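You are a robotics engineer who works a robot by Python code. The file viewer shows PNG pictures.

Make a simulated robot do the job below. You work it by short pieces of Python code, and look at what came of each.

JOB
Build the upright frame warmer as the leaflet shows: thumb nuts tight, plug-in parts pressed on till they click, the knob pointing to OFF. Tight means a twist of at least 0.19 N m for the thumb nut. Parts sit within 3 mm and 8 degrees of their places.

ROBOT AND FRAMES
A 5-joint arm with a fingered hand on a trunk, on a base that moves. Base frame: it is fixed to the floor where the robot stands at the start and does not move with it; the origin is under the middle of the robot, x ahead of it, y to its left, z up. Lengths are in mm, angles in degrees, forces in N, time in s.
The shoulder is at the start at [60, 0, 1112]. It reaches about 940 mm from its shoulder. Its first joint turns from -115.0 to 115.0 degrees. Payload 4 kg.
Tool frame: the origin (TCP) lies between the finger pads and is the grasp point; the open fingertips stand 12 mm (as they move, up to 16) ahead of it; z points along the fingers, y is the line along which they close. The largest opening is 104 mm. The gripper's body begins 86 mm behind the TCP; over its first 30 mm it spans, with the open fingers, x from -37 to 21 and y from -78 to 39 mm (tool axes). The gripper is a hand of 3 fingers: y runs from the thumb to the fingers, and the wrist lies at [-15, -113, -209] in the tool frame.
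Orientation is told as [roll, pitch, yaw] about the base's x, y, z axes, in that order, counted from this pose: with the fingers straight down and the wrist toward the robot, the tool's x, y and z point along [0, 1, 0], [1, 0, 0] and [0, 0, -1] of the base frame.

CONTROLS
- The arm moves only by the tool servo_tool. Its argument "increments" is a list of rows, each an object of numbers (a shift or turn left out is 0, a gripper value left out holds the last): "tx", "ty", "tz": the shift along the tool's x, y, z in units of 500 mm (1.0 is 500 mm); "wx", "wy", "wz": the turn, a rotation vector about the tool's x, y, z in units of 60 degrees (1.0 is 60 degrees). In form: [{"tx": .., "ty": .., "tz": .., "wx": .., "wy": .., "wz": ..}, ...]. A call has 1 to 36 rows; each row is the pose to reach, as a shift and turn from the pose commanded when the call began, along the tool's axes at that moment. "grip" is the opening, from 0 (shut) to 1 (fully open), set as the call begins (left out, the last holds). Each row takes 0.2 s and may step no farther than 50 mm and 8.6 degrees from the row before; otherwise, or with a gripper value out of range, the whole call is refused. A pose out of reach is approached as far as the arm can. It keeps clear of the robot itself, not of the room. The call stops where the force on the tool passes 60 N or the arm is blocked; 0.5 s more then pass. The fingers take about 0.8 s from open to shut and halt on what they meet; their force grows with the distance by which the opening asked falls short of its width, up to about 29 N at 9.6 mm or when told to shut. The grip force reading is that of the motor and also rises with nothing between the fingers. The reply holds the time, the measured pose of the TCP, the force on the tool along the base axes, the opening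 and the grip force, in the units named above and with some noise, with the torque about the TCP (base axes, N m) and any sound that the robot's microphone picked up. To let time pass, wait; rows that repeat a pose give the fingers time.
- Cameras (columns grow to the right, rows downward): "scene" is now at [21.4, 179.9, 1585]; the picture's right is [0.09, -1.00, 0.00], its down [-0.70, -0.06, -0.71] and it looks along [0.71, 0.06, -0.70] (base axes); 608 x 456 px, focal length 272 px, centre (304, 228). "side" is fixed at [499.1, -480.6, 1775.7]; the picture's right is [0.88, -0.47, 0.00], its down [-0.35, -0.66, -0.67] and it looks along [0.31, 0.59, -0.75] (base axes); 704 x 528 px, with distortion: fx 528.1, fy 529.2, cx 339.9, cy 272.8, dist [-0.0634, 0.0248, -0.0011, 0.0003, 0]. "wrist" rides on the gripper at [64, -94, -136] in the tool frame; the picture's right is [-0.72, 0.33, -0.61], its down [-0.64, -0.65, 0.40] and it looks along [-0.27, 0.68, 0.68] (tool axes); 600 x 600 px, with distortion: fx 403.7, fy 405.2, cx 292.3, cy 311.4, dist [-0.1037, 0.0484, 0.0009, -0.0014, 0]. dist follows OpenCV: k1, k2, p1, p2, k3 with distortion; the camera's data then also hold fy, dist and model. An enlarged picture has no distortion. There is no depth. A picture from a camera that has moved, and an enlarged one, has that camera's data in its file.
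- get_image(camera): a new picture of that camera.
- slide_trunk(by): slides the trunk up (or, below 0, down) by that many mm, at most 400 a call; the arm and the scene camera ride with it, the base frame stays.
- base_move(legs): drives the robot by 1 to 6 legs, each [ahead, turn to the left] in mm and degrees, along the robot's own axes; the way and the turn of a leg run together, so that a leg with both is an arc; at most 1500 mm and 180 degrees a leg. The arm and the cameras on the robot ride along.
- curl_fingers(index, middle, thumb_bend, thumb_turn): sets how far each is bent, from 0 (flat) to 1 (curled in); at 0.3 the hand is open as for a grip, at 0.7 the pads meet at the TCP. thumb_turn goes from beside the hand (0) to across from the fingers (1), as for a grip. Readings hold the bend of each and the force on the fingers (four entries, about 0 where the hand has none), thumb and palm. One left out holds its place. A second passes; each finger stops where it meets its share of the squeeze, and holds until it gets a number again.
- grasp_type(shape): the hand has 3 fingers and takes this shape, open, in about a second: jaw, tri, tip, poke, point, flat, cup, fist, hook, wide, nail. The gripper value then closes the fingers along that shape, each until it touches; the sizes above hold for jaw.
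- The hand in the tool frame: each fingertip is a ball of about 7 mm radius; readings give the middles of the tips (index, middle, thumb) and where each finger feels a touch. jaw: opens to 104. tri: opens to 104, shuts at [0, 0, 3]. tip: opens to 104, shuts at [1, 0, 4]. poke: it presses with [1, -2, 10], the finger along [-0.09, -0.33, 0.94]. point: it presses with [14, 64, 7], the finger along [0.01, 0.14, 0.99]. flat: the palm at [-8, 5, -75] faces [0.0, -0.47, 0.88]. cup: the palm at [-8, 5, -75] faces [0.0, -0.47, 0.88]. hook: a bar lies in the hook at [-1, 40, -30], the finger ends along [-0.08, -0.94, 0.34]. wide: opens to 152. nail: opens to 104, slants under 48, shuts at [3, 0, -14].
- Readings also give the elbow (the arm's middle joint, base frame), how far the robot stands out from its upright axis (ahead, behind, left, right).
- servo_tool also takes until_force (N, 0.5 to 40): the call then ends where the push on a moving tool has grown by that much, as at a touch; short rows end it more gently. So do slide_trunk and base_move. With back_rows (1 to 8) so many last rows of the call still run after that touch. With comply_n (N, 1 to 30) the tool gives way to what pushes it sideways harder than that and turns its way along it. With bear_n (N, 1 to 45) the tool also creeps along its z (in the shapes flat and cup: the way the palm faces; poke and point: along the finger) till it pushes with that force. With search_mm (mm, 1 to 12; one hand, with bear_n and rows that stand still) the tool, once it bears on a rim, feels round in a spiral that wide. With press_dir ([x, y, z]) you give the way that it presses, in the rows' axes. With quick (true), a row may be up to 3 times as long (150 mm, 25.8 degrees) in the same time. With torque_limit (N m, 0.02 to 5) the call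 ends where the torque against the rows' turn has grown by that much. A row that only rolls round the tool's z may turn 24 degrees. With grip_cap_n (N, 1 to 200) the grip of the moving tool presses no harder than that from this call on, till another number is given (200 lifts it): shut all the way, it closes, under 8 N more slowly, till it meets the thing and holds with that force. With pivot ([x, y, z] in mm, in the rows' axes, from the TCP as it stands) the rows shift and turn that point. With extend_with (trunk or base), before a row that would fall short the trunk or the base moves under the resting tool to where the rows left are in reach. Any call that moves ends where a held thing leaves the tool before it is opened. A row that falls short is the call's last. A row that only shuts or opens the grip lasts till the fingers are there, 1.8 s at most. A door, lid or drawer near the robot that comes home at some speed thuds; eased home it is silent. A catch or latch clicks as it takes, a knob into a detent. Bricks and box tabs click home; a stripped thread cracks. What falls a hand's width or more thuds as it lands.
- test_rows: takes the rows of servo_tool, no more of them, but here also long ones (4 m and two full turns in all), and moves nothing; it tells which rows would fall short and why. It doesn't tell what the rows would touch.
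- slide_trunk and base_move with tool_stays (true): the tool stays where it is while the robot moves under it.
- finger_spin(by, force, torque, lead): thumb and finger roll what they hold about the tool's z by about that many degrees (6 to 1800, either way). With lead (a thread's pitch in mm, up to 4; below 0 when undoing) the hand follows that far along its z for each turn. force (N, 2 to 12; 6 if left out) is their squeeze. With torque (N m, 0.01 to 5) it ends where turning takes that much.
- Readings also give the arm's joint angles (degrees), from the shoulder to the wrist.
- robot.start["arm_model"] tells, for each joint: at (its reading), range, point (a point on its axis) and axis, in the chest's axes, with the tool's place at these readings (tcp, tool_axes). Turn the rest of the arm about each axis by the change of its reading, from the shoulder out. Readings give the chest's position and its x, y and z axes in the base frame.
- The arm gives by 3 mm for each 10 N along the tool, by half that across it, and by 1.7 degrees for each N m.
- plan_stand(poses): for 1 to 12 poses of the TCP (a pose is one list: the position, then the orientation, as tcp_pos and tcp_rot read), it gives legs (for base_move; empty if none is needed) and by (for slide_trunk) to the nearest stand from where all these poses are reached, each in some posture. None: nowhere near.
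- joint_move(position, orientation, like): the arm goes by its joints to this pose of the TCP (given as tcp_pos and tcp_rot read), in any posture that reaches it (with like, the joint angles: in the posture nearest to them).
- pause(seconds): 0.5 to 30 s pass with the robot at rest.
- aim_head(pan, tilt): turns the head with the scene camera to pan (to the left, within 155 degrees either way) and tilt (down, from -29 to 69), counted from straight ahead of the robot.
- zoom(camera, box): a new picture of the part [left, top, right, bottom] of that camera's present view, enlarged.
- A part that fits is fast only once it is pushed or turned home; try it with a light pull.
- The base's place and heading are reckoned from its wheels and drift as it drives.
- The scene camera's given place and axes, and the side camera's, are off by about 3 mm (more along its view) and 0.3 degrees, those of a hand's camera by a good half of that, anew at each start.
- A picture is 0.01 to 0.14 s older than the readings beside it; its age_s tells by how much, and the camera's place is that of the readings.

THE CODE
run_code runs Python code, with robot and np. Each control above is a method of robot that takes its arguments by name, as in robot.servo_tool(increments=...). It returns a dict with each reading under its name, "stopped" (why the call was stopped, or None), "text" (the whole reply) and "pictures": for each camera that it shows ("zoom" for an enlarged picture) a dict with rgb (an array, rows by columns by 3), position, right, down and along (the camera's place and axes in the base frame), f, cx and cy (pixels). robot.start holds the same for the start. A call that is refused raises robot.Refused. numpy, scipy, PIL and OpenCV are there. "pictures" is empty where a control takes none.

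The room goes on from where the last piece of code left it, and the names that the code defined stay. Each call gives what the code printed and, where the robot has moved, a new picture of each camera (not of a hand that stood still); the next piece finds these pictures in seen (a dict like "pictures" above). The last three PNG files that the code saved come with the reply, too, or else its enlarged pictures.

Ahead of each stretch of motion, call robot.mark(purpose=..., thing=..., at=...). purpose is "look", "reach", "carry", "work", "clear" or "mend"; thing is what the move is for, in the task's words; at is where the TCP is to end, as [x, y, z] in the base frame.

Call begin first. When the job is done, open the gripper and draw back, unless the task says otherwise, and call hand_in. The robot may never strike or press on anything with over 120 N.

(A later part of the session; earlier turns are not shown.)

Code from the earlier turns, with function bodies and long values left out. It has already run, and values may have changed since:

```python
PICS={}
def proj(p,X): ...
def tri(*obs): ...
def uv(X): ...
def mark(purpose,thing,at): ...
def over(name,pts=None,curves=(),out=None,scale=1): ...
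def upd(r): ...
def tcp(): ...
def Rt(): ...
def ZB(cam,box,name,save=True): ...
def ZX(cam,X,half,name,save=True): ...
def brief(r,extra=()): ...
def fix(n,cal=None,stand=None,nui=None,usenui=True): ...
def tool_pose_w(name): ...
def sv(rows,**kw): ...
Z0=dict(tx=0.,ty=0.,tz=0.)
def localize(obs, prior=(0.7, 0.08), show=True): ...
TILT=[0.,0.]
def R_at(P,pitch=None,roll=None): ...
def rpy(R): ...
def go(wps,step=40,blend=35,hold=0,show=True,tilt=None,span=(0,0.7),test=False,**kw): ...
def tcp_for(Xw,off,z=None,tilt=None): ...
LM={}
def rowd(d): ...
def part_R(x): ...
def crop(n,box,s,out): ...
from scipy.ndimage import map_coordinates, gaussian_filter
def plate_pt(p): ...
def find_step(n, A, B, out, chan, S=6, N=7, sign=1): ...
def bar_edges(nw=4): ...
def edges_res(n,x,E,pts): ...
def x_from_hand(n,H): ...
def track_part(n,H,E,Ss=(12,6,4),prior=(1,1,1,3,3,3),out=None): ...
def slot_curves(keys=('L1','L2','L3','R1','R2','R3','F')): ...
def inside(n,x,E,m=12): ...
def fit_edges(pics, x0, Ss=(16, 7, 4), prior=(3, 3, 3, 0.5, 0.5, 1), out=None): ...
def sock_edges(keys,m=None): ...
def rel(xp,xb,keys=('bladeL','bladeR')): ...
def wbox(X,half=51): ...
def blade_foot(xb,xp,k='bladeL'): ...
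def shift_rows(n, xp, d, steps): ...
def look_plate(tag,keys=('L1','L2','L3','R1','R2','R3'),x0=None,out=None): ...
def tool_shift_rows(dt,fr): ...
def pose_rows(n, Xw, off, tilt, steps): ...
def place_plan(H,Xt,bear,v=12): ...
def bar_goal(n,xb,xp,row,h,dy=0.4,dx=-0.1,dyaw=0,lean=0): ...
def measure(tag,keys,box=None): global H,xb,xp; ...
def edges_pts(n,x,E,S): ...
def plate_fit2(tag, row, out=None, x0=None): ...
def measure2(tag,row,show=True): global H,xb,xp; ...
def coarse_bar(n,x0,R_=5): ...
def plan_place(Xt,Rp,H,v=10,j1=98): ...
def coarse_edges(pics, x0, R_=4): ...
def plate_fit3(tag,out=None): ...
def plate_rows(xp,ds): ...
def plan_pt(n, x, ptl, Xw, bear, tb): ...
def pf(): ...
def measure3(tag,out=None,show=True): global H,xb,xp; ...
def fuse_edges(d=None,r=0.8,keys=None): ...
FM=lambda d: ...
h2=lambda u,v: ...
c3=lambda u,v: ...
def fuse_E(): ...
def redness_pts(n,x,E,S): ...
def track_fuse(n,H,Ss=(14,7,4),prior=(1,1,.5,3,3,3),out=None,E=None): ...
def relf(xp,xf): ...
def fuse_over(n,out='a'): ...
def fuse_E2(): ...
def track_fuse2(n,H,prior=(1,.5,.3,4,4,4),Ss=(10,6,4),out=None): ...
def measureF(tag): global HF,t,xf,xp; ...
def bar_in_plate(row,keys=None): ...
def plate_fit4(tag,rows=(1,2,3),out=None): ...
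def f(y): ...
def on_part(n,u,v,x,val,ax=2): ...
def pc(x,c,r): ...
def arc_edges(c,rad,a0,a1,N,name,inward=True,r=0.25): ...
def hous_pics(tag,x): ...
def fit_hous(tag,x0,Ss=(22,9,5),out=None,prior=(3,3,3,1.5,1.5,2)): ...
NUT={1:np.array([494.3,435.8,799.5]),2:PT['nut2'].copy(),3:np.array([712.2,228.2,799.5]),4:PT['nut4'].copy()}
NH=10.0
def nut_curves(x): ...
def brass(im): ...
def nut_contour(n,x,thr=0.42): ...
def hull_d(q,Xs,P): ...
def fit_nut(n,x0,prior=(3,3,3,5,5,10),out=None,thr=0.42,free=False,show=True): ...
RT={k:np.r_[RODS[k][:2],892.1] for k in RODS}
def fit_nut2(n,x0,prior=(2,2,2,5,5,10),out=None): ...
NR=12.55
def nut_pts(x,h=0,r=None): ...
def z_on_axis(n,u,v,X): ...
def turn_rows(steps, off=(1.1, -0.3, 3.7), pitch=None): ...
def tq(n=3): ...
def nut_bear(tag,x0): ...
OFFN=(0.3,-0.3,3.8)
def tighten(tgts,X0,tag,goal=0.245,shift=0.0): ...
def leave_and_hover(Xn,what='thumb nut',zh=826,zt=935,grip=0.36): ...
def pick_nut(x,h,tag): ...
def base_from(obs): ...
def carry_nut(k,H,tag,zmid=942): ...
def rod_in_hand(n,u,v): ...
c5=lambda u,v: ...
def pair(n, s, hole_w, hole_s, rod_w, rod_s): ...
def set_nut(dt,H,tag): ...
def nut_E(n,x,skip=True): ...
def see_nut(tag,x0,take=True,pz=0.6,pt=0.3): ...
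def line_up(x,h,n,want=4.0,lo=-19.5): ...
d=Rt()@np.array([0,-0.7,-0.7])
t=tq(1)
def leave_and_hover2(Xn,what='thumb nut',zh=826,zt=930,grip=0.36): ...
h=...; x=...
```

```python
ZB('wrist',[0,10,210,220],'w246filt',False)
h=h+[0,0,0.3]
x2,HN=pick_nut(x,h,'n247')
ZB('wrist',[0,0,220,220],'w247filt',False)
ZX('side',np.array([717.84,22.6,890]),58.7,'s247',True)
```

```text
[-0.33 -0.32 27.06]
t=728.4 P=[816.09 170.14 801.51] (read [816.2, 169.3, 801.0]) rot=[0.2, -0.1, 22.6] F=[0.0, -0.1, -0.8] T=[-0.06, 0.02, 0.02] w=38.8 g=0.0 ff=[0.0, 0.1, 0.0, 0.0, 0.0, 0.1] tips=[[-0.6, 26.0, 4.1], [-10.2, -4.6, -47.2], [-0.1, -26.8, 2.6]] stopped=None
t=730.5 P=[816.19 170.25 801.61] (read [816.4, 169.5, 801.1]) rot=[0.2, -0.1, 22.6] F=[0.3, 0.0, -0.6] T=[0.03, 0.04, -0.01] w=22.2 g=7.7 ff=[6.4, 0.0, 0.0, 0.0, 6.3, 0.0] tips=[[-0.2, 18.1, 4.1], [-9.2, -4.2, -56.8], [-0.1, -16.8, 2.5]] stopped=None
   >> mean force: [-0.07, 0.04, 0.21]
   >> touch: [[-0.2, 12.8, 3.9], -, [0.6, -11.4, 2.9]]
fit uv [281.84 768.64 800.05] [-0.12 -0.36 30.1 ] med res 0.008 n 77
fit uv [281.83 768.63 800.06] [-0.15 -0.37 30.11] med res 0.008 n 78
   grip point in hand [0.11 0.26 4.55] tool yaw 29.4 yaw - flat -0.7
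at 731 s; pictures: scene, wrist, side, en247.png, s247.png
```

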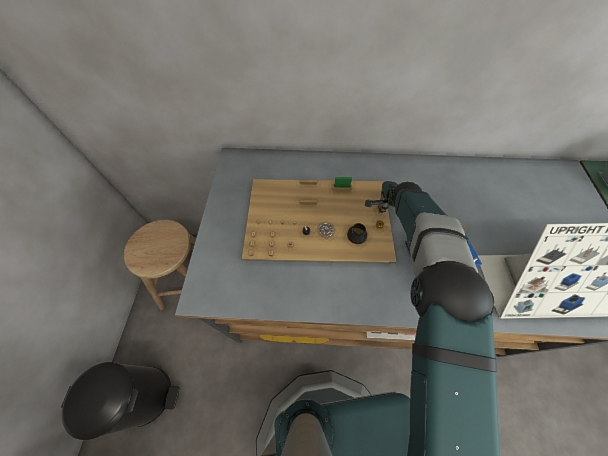

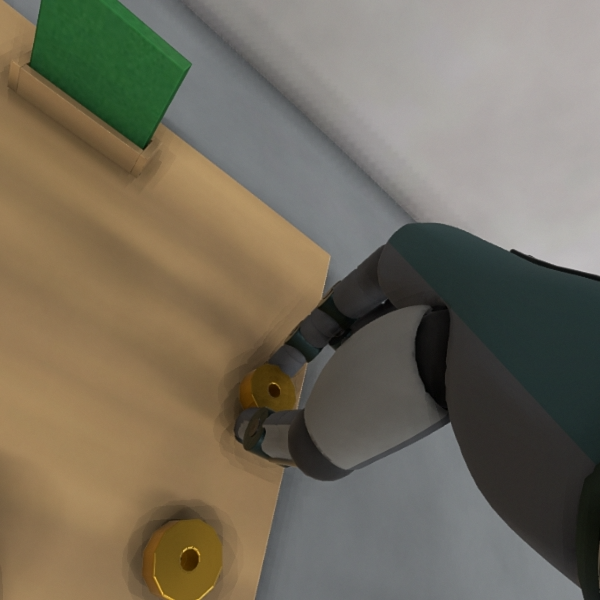

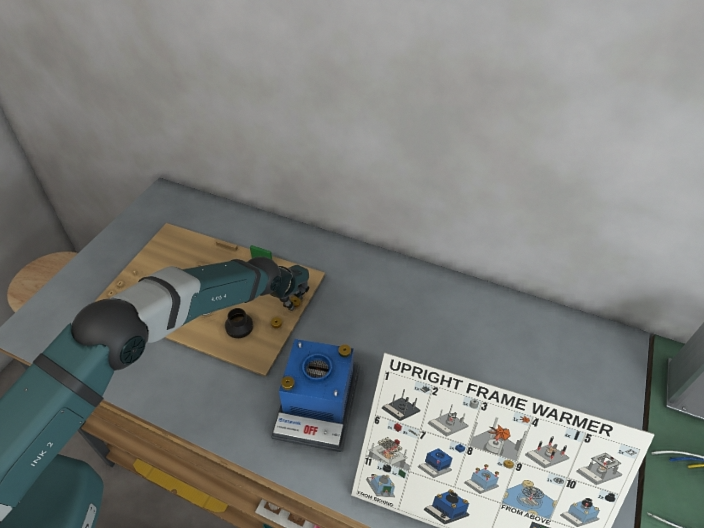

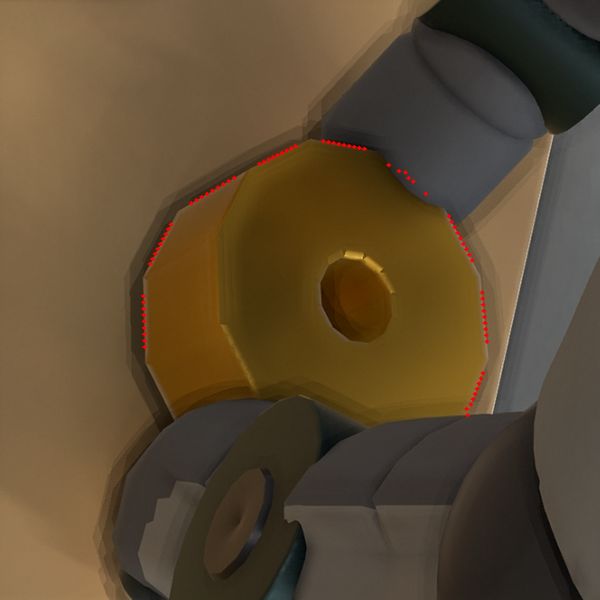

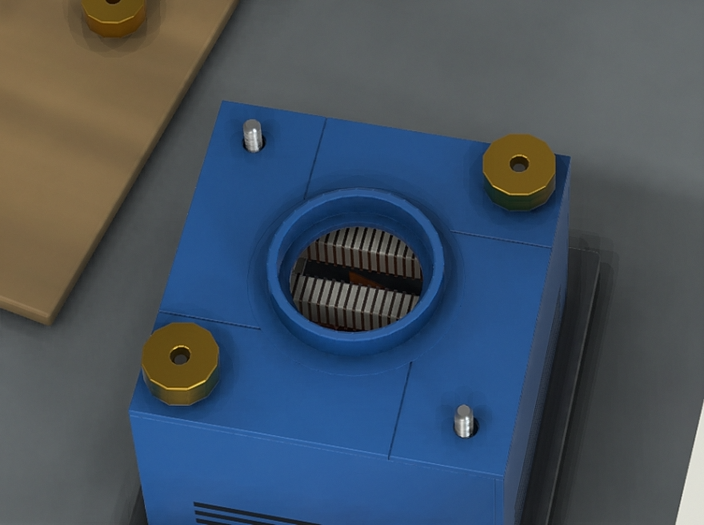

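```python
LM.pop('nut4',None)
def carry_nut(k,H,tag,zmid=942):
    P=tcp_for(RT[k],H[0]*[1,1,0]+[0,1.0,0],z=925); P0=tcp(); mark('carry','thumb nut',[P[0],P[1],900])
    M1=P0+(P-P0)*0.2; M1[2]=922; M2=P0+(P-P0)*0.6; M2[2]=zmid; w=[P0+[0,0,50],M1,M2,P+[0,0,8],P]
    r=go(w,step=36,blend=35,hold=1)
    ZB('wrist',[205,335,325,455],tag,False)
    x=fit_nut(tag,x_from_hand(tag,H),prior=(1,1,.5,3,3,10),show=False); x,H=fit_nut2(tag,x,prior=(1.5,1.5,1,4,4,10))
    over(tag,pts=[RT[k]],curves=nut_curves(x)[::2],out='o')
    ZX('side',RT[k]+[0,0,12],58.7,'s'+tag,False); crop('s'+tag,(292,180,412,330),5,'c'); return x,H
xa,Ha=carry_nut('FR',HN,'n248')
```

```text
t=733.4 P=[ 730.87 -121.72  922.84] (read [731.4, -121.3, 923.4]) rot=[-0.1, 0.3, 0.1] F=[0.3, -0.2, -1.1] T=[0.03, -0.03, 0.01] w=21.3 g=8.5 ff=[6.1, 0.0, 0.1, 0.1, 6.2, 0.0] tips=[[-0.2, 18.1, 4.1], [-8.7, -3.0, -57.7], [-0.1, -16.8, 2.5]] stopped=None
   >> touch: [[0.4, 12.3, 3.6], -, [-1.0, -10.4, 3.2]]
   err [ 2.98  0.3  -2.16]
fit uv [486.89 542.62 917.68] [ 1.94 -0.74  8.81] med res 0.019 n 58
  in hand [-1.53  2.74  5.15]
at 733 s; pictures: scene, wrist, side, o.png, c.png
```

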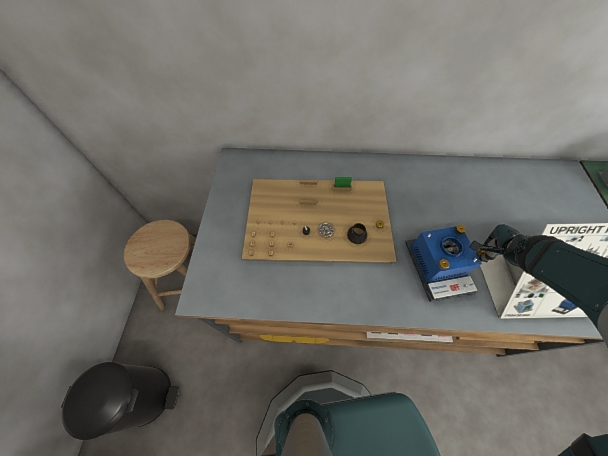

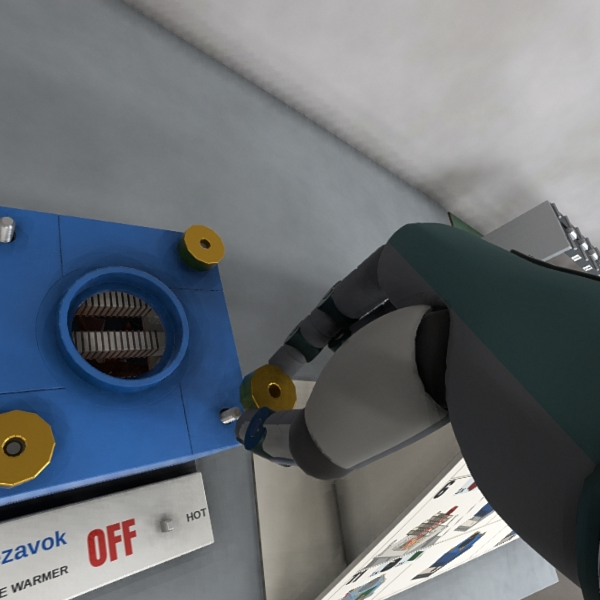

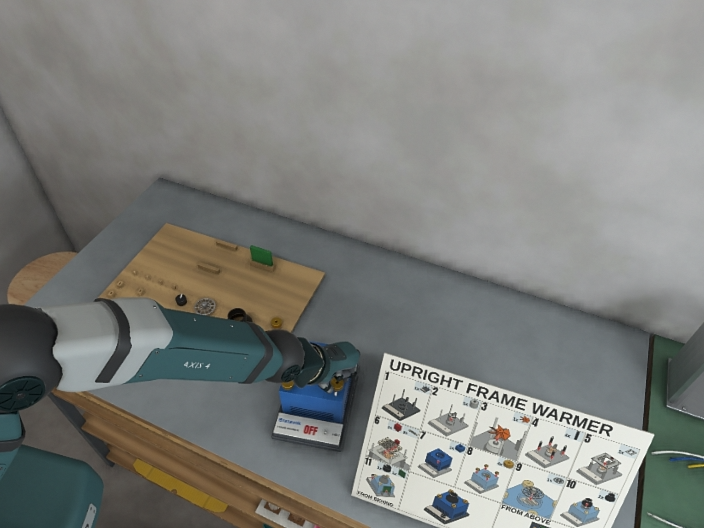

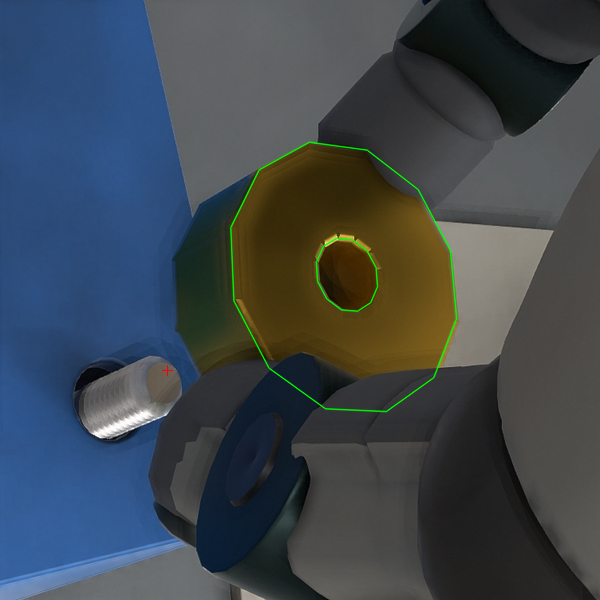

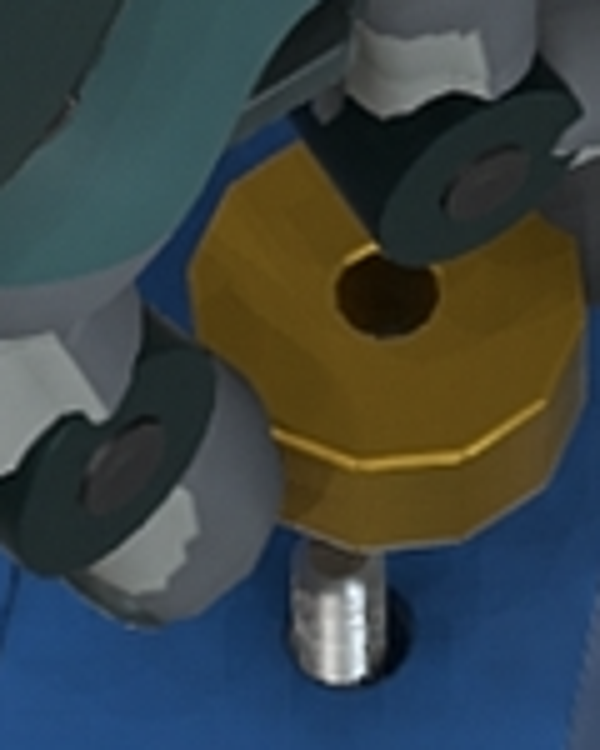

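```python
dt=pair('n248','sn248',(347,274),(387,292),(163.5,382),(337,553)); print(dt)
if np.linalg.norm(dt[:2])<6 and 26<dt[2]<33: xa,Ha=set_nut(dt,HN,'n249')
```

```text
side bias [ 1.2 -1.8] nut in hand [-0.47  1.22  2.82] rod [-0.35 -2.65 31.03] miss [0.04 0.04]
[ 0.12 -3.87 28.22]
t=736.0 P=[ 726.27 -120.19  904.64] (read [726.6, -120.3, 904.6]) rot=[0.0, 0.3, 0.2] F=[1.2, 0.5, 0.1] T=[0.02, -0.01, 0.03] w=20.9 g=8.1 ff=[6.9, 0.0, 0.0, 0.0, 6.1, 0.0] tips=[[-0.2, 18.1, 4.1], [-8.7, -3.0, -57.7], [1.0, -15.4, 3.3]] stopped=stopped in row 10: the force on the tool changed by as much as was asked; the commanded pose now lies on the row's line, as far along as the tool got
   >> touch: [[0.0, 13.8, 4.0], -, [0.2, -10.8, 2.9]]
   >> stopped in row 10: the force on the tool changed by as much as was asked; the commanded pose now lies on the row's line, as far along as the tool got
fit uv [480.59 538.2  903.51] [0.11 0.35 9.61] med res 0.022 n 61
  in hand [-0.06  0.24  1.13]
at 736 s; pictures: scene, wrist, side, en249.png
```

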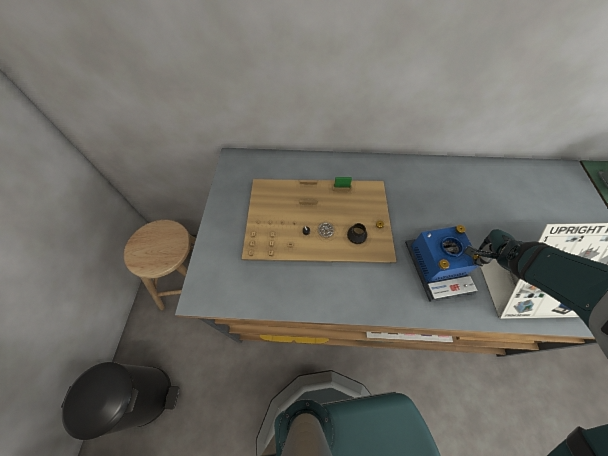

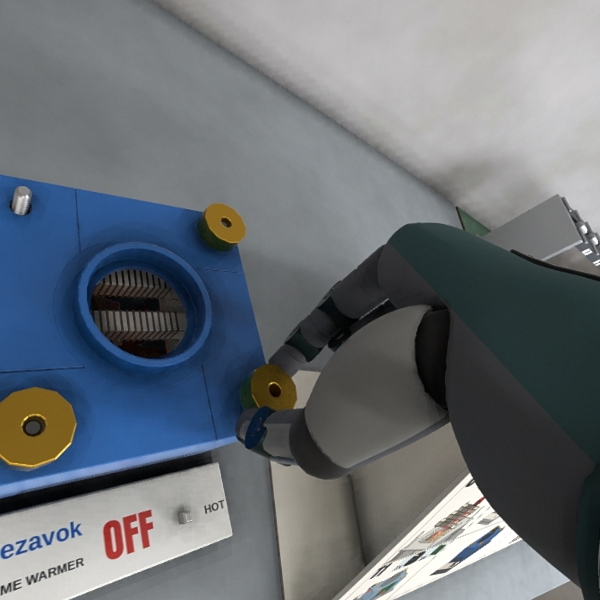

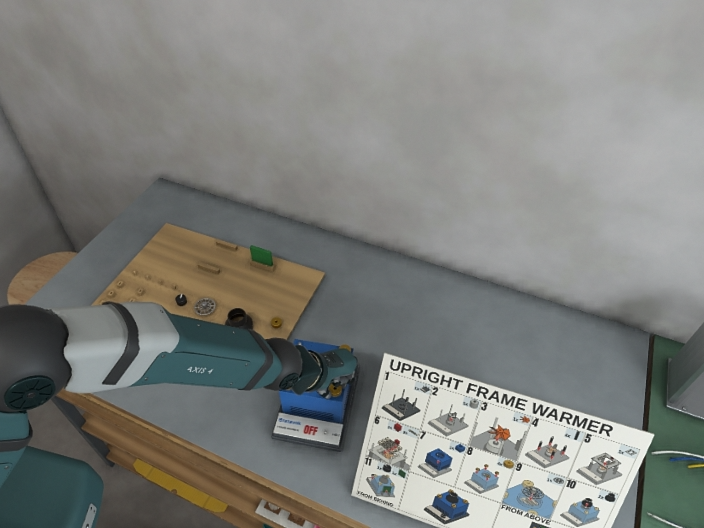

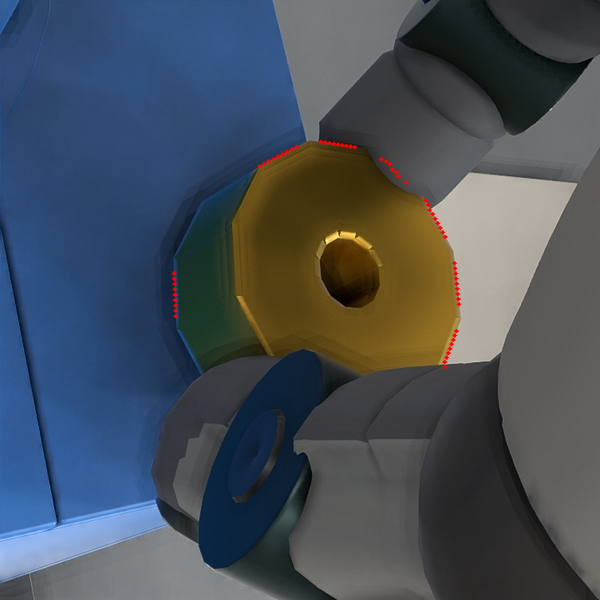

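```python
print(RT['FR'],uv(RT['FR']),xa)
ZX('side',RT['FR']+[0,0,12],58.7,'s249',False); crop('s249',(292,180,412,330),5,'c')
ZB('wrist',[0,380,100,480],'n249FL',True); ZB('wrist',[0,150,100,250],'n249BL',True)
```

```text
[723.34 -39.87 892.1 ] [483.38 539.58 892.1 ] [720.51 -38.56 903.51   0.11   0.35   9.61]
at 736 s; pictures: c.png, n249FL.png, n249BL.png
```

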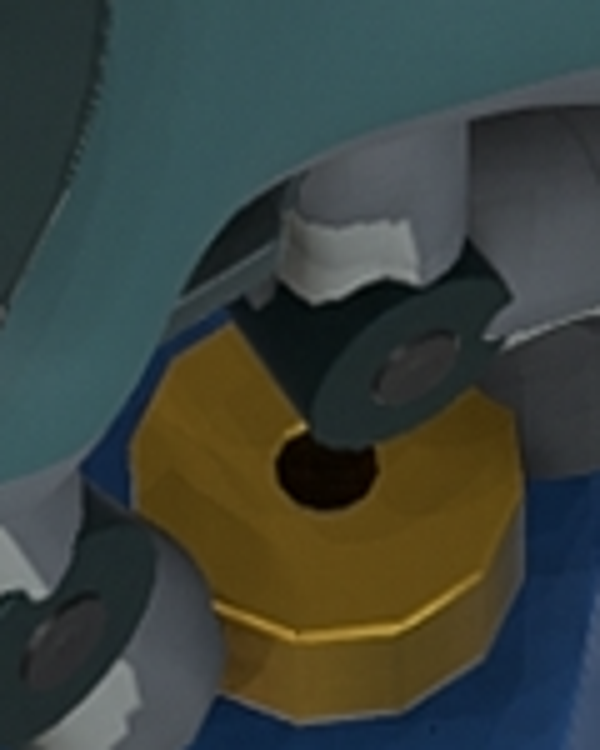

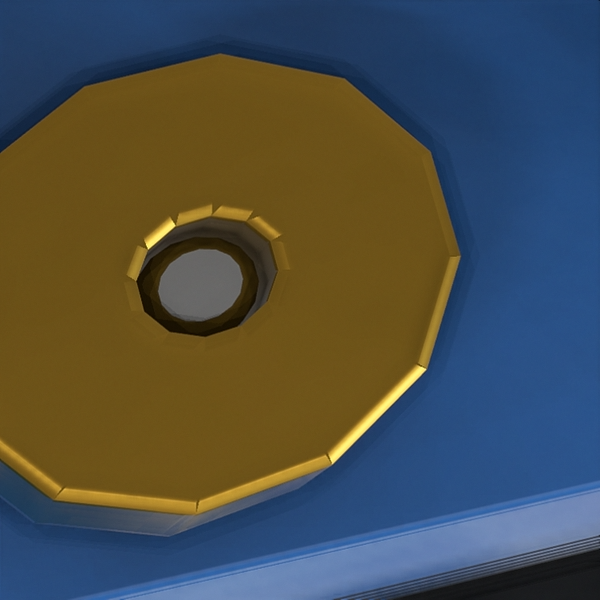

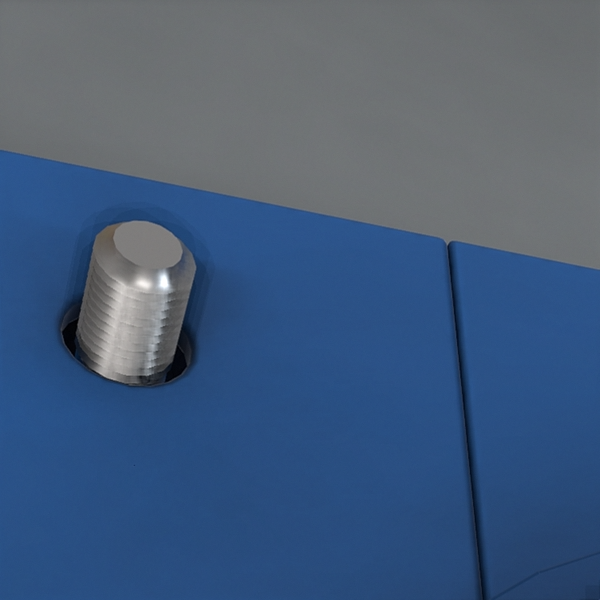

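```python
localize([('n249FL',RT['FL'],201.5,285),('n249BL',RT['BL'],147.5,244.5)],prior=(1.5,.1))
b=np.array(c5(337,553))-proj(fix('sn248'),RT['FR']); print(b)
Xn,e=tri((fix('n249'),349,269),(fix('s249'),*(np.array(c5(327,466))-b))); P,R=tool_pose_w('n249')
print(Xn,e,'rod - nut in tool axes',(RT['FR']-Xn)@R, 'in hand',(Xn-P)@R)
xa,Ha=fit_nut2('n249',x_from_hand('n249',Ha)); print((RT['FR']-xa[:3])@R)
```

```text
pose error [ 0.77 -1.49  0.19 -0.03  0.01  0.41] px [ 1.41 -0.03 -1.71  0.06]
[-1.11  1.07]
[722.99 -39.35 902.47] [0.01 0.01] rod - nut in tool axes [-0.53  0.32 10.37] in hand [-0.25  1.42  2.38]
fit uv [481.98 538.73 903.72] [0.22 0.4  9.97] med res 0.023 n 61
  in hand [-0.07  0.24  1.13]
[-0.72  1.5  11.61]
at 736 s; pictures: none, as the robot has not moved
```

```python
d=Rt()@np.array([-0.5,0.9,0])
r=sv([rowd([d[0],d[1],-z]) for z in [0.3,1.2,2.2,3.2,4,4.7,5.4,6.1,6.8]],until_force=3)
ZB('wrist',[205,335,325,455],'n250',False)
x=fit_nut('n250',x_from_hand('n250',Ha),prior=(1,1,.5,3,3,10),show=False); xa,Ha=fit_nut2('n250',x,prior=(1.5,1.5,1,4,4,10),out='e')
```

```text
t=738.2 P=[ 725.14 -121.6   901.63] (read [726.0, -120.3, 900.7]) rot=[-0.1, 0.3, 0.1] F=[0.3, 1.4, 1.3] T=[0.03, -0.03, -0.02] w=20.6 g=8.5 ff=[6.9, 0.0, 0.0, 0.0, 6.4, 0.0] tips=[[-0.2, 18.1, 4.1], [-8.7, -3.0, -57.7], [1.0, -15.4, 3.3]] stopped=stopped in row 8: the force on the tool changed by as much as was asked; the commanded pose now lies on the row's line, as far along as the tool got
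   >> touch: [[-0.2, 12.9, 4.4], -, [-0.3, -10.5, 2.8]]
   >> stopped in row 8: the force on the tool changed by as much as was asked; the commanded pose now lies on the row's line, as far along as the tool got
fit uv [481.3  536.76 900.39] [0.3  0.32 7.69] med res 0.007 n 56
  in hand [-0.02  0.53  1.24]
at 738 s; pictures: scene, wrist, side, en250.png
```

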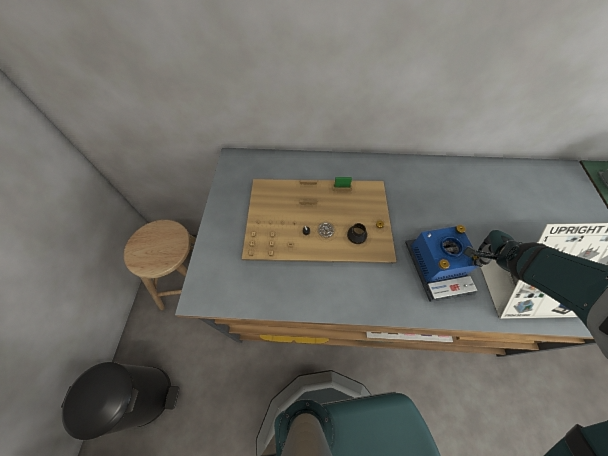

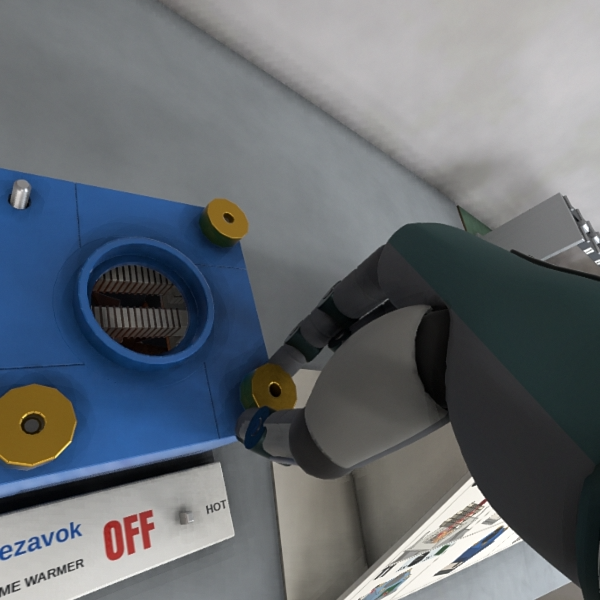

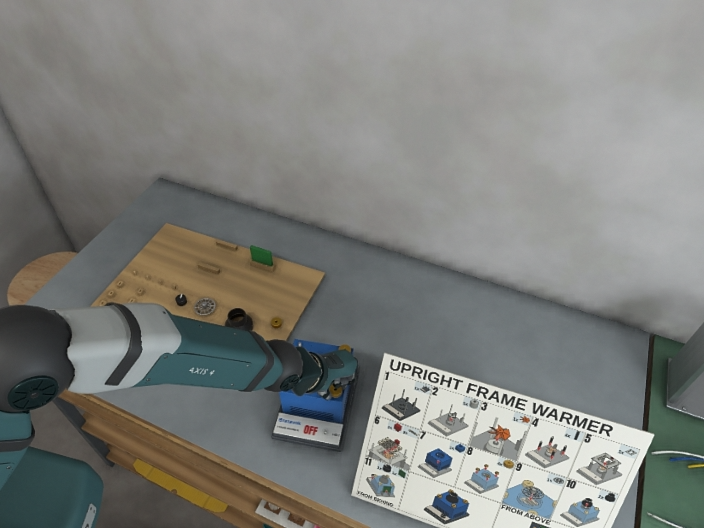

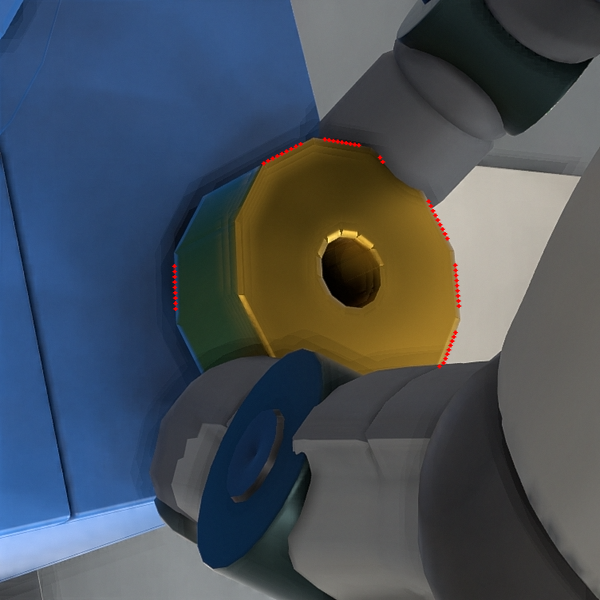

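```python
mark('work','thumb nut',tcp()-[0,0,4])
r=upd(robot.finger_spin(by=1300,lead=1.25,force=7,torque=0.08)); brief(r)
x,h=see_nut('n251',np.r_[xa[:2],895.2,0,0,0],pz=0.8)
ZX('side',RT['FR']+[0,0,12],58.7,'s251',False); crop('s251',(292,200,412,350),5,'c')
```

```text
t=789.7 P=[ 725.28 -123.36  898.07] (read [725.8, -121.4, 897.6]) rot=[-0.1, 0.3, 0.1] F=[-0.9, -1.5, -0.1] T=[0.02, 0.03, 0.0] w=30.4 g=0.0 ff=[0.0, 0.1, 0.0, 0.1, 0.0, 0.0] tips=[[-0.9, 23.0, 5.0], [-8.7, -3.8, -51.1], [-0.6, -20.3, 3.2]] stopped=the twist at the wrist rose to the torque asked for
   >> fingers rolled: 1095.0
   >> strokes: 26
   >> stopped: the twist at the wrist rose to the torque asked for
fit uv [483.12 536.46 895.88] [ 0.55 -0.16  3.38] med res 0.014 n 81
fit uv [483.17 536.5  895.79] [ 0.61 -0.28  3.14] med res 0.018 n 89
   grip point in hand [0.02 1.22 5.27] tool yaw 6.9 yaw - flat 3.8
at 790 s; pictures: scene, wrist, side, en251.png, c.png
```

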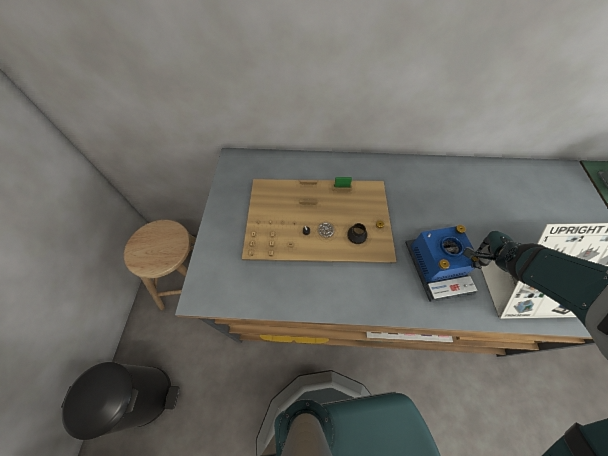

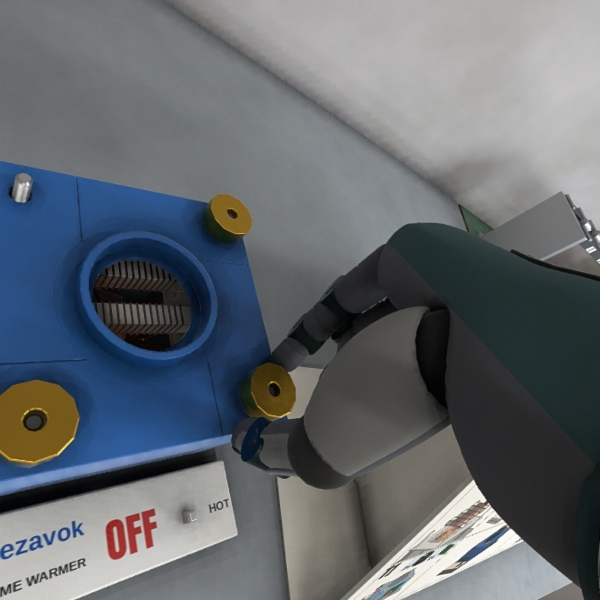

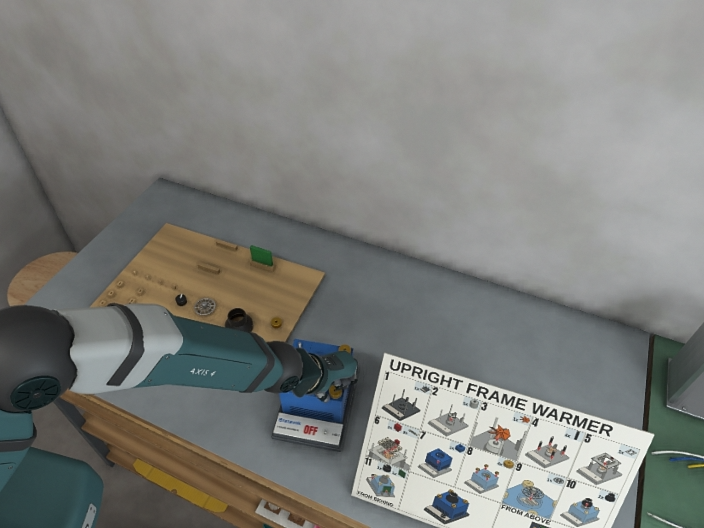

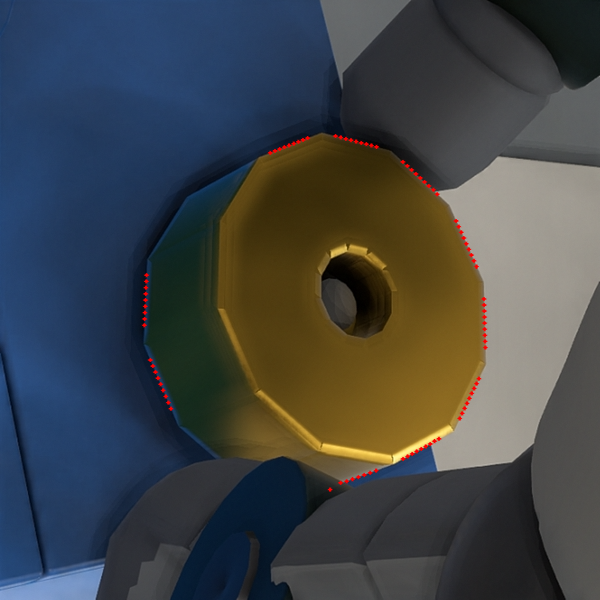

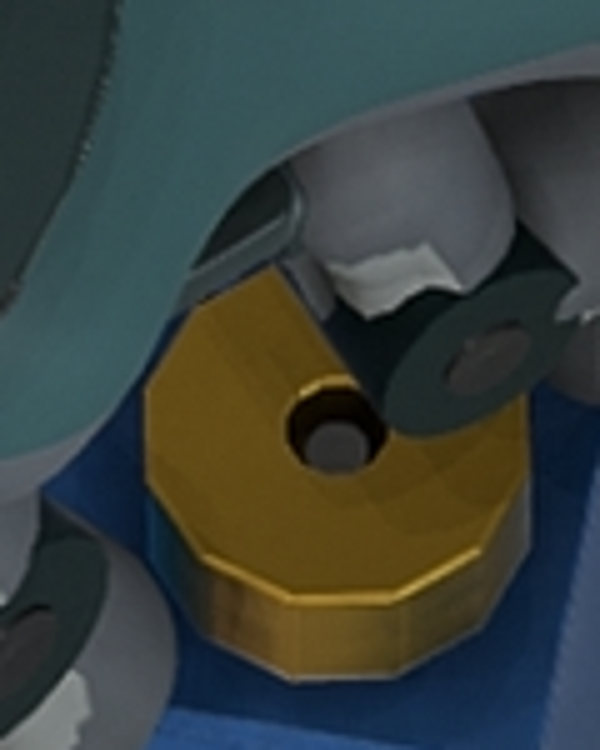

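```python
y0=rpy(R_at(tcp()))[2]; ros=np.linspace(0,-28,100); ro=float(np.interp(29.5,[rpy(R_at(tcp(),0,r_))[2]-y0 for r_ in ros],ros)); print(ro)
d=Rt()@(h-[0.4,-0.5,4.6])+[0,0,0.9]; m=7
rows=turn_rows([(ro*k/m,d*min(1,1.5*k/m)) for k in range(1,m+1)]+[(ro,d)],OFFN)
tt=robot.test_rows(increments=rows)['text']; print(tt)
if 'every row' in tt:
    r=sv(rows); TILT[0]=ro
    x,h=see_nut('n252',np.r_[x[:2],895.5,0,0,x[5]])
```

```text
-22.903065948611776
every row is in reach
fingertips at the last pose, as now bent (base frame): [[748.0, -111.0, 894.0], [719.0, -113.0, 948.0], [711.0, -133.0, 895.0]]
t=791.5 P=[ 726.87 -121.99  897.91] (read [727.5, -122.2, 897.6]) rot=[-22.8, 0.3, 29.7] F=[-0.6, 0.2, 0.3] T=[0.03, -0.01, -0.02] w=31.2 g=0.1 ff=[0.0, 0.0, 0.0, 0.0, 0.0, 0.1] tips=[[-0.7, 21.3, 3.9], [-8.3, -4.0, -47.1], [0.2, -22.0, 2.6]] stopped=None
fit uv [483.46 536.95 896.32] [ 0.3  -0.21  3.26] med res 0.004 n 90
fit uv [483.45 536.94 896.34] [ 0.3  -0.15  3.29] med res 0.005 n 90
   grip point in hand [ 0.64 -0.57  4.7 ] tool yaw 36.4 yaw - flat 3.1
at 792 s; pictures: scene, wrist, side, en252.png
```

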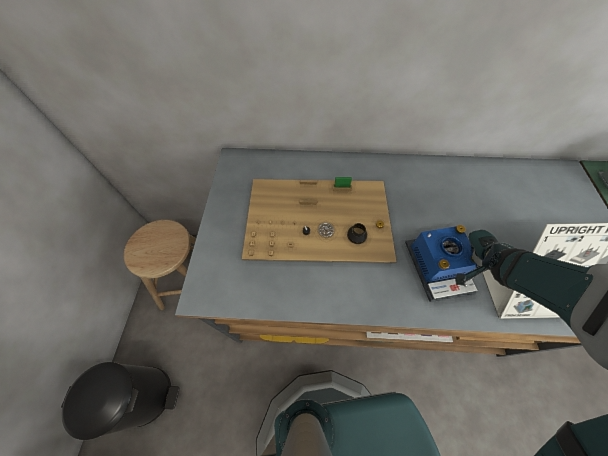

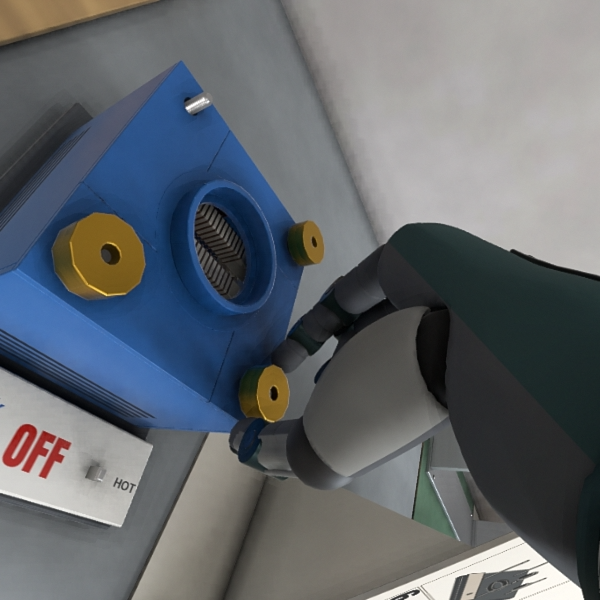

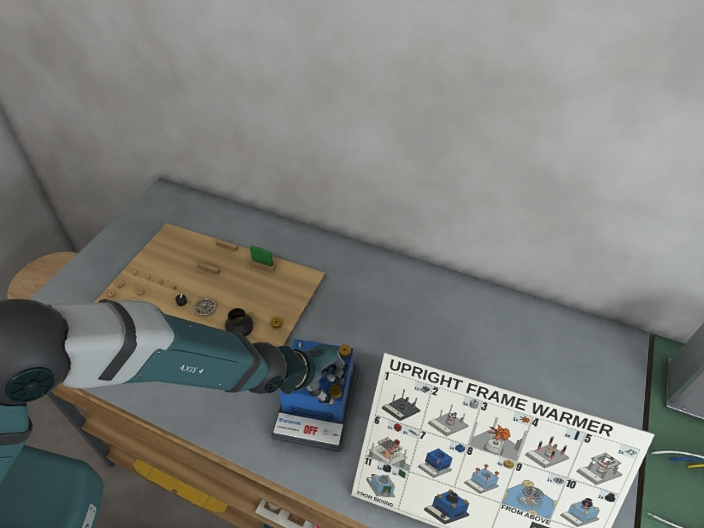

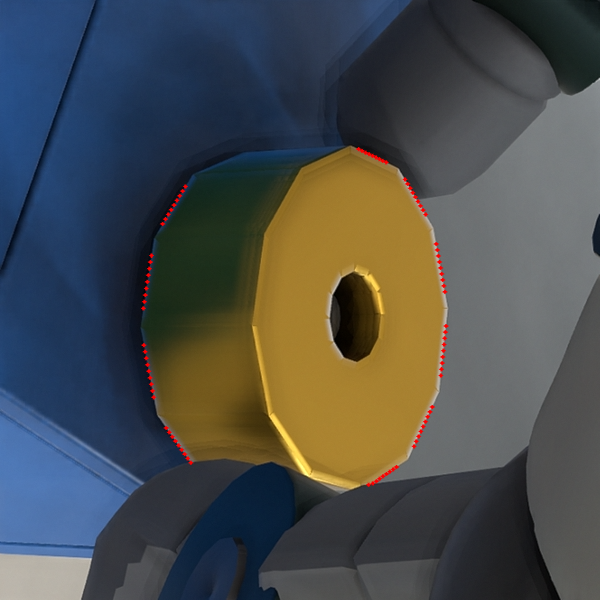

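```python
d=Rt()@np.array([0.45,0,0]); d[2]=0
r=sv([rowd(d)]*4,grip=0,grip_cap_n=200)
x=tighten([-10,-3,2,5,8],np.r_[x[:2],895,0,0,x[5]],'n253',goal=0.255)
```

```text
t=793.4 P=[ 727.68 -121.51  897.58] (read [727.6, -120.8, 897.8]) rot=[-22.6, 0.2, 29.6] F=[0.6, 0.2, 0.1] T=[-0.02, 0.0, -0.07] w=19.2 g=28.8 ff=[26.1, 0.1, 0.1, 0.1, 25.2, 0.0] tips=[[-0.4, 15.5, 3.1], [-7.9, -4.4, -57.3], [0.4, -17.4, 1.8]] stopped=None
   >> mean force: [1.14, -0.11, 0.0]
   >> touch: [[1.0, 12.4, 2.7], -, [0.7, -12.1, 2.1]]
roll -10: Tz [0.16, 0.16] F(tool) [ 0.3 -1.4 -0.1] nut 1.0 yaw-flat -10.0 in hand [-0.4 -0.6  6.3] tips [2.5, 15.4, 3.6] [-1.3, -17.0, 1.5] ff 26.9 28.5 []
roll -3: Tz [0.23, 0.25] F(tool) [-1.5 -2.   0.4] nut -7.4 yaw-flat -11.1 in hand [-0.2 -0.9  6. ] tips [2.5, 15.4, 3.6] [-1.3, -17.0, 1.5] ff 26.2 28.5 []
roll 2: Tz [0.0, -0.03] F(tool) [ 6.2  3.1 -8.9] nut -19.9 yaw-flat -6.3 in hand [-8.8 -2.9 11.8] tips [0.5, 12.4, 5.4] [8.1, 2.8, -0.4] ff 0.0 11.6 []
roll 5: Tz [0.01, 0.0] F(tool) [ 3.   8.  -1.4] nut -18.0 yaw-flat -12.3 in hand [-7.4 -3.1  7.9] tips [0.9, 8.7, 4.2] [10.1, 7.1, -1.8] ff 0.1 0.0 []
roll 8: Tz [-0.01, -0.02] F(tool) [1.2 5.5 2.7] nut -14.0 yaw-flat 13.2 in hand [-6.7 -6.1  7.8] tips [2.1, 5.5, 3.4] [9.8, 8.1, -3.4] ff 0.1 0.0 []
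at 804 s; pictures: scene, wrist, side, a.png
```

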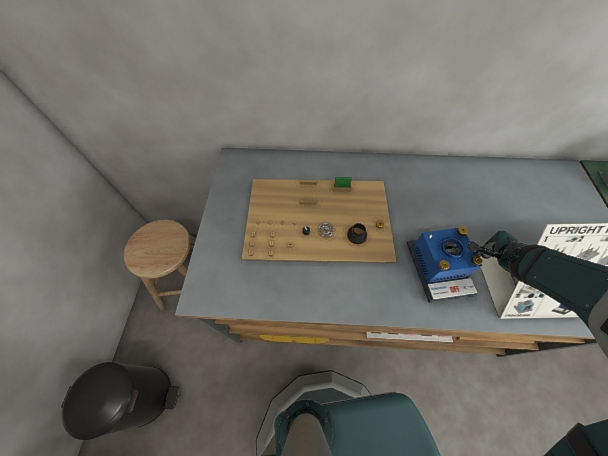

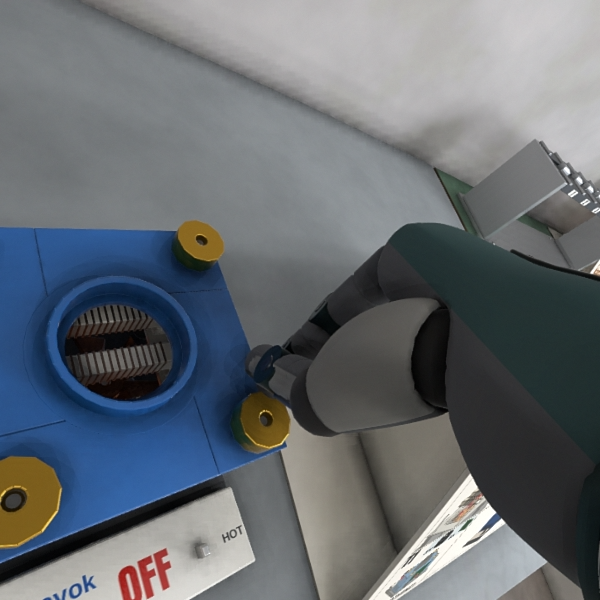

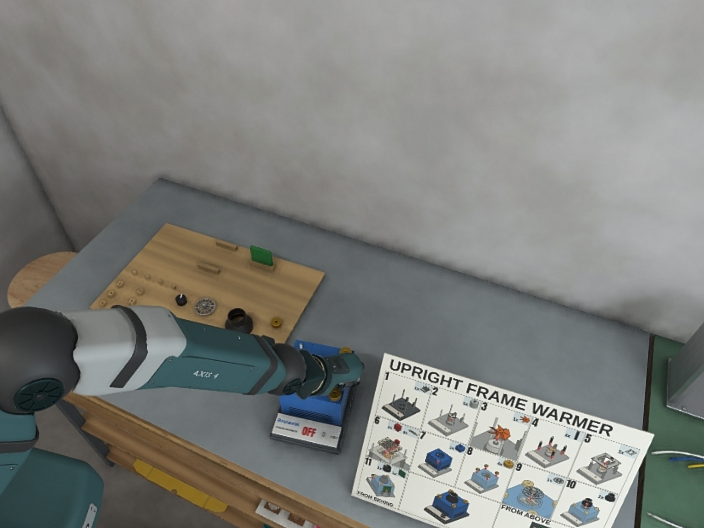

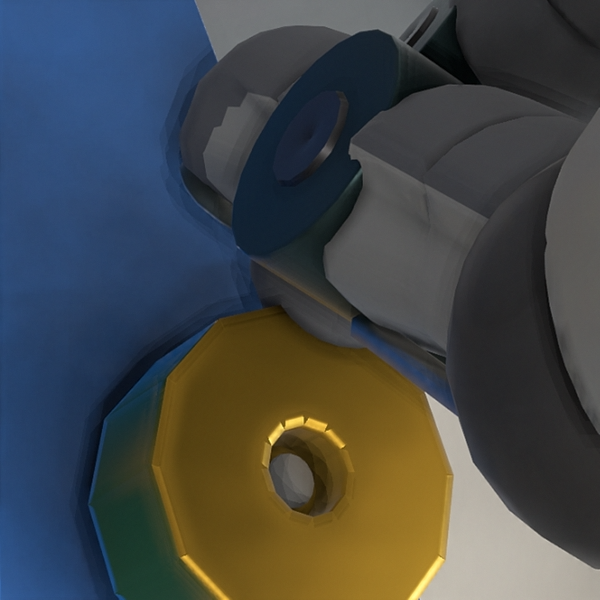

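```python
mark('mend','thumb nut',tcp()+[0,0,18])
ey=Rt()[:,1]*[1,1,0]
r=sv(turn_rows([(8,ey*2+[0,0,2]),(7,ey*3+[0,0,8]),(5,ey*3+[0,0,15]),(4,ey*3+[0,0,19])],OFFN)); TILT[0]=4.0
r=sv([Z0],grip=0.33)
ZX('side',np.array([717.84,22.6,890]),58.7,'s254',True)
ZB('wrist',[0,200,400,600],'n254',True)
```

```text
t=805.7 P=[ 735.75 -119.72  917.62] (read [735.6, -120.2, 917.2]) rot=[1.3, 0.1, -1.7] F=[-0.2, 0.5, -0.5] T=[-0.03, -0.01, -0.02] w=2.7 g=29.7 ff=[0.1, 0.1, 0.0, 0.0, 0.0, 0.1] tips=[[2.7, -2.4, -0.4], [-8.6, -2.5, -59.0], [11.7, 9.5, -4.3]] stopped=None
t=806.9 P=[ 735.63 -119.95  917.72] (read [735.6, -120.5, 917.4]) rot=[1.3, 0.0, -1.7] F=[0.1, 0.6, 0.2] T=[0.04, 0.03, 0.02] w=33.3 g=0.0 ff=[0.0, 0.1, 0.0, 0.0, 0.0, 0.0] tips=[[-0.4, 24.2, 3.9], [-9.0, -4.1, -48.6], [0.2, -25.1, 3.1]] stopped=None
   >> mean force: [-0.01, 0.0, 0.1]
at 807 s; pictures: scene, wrist, side, s254.png, n254.png
```

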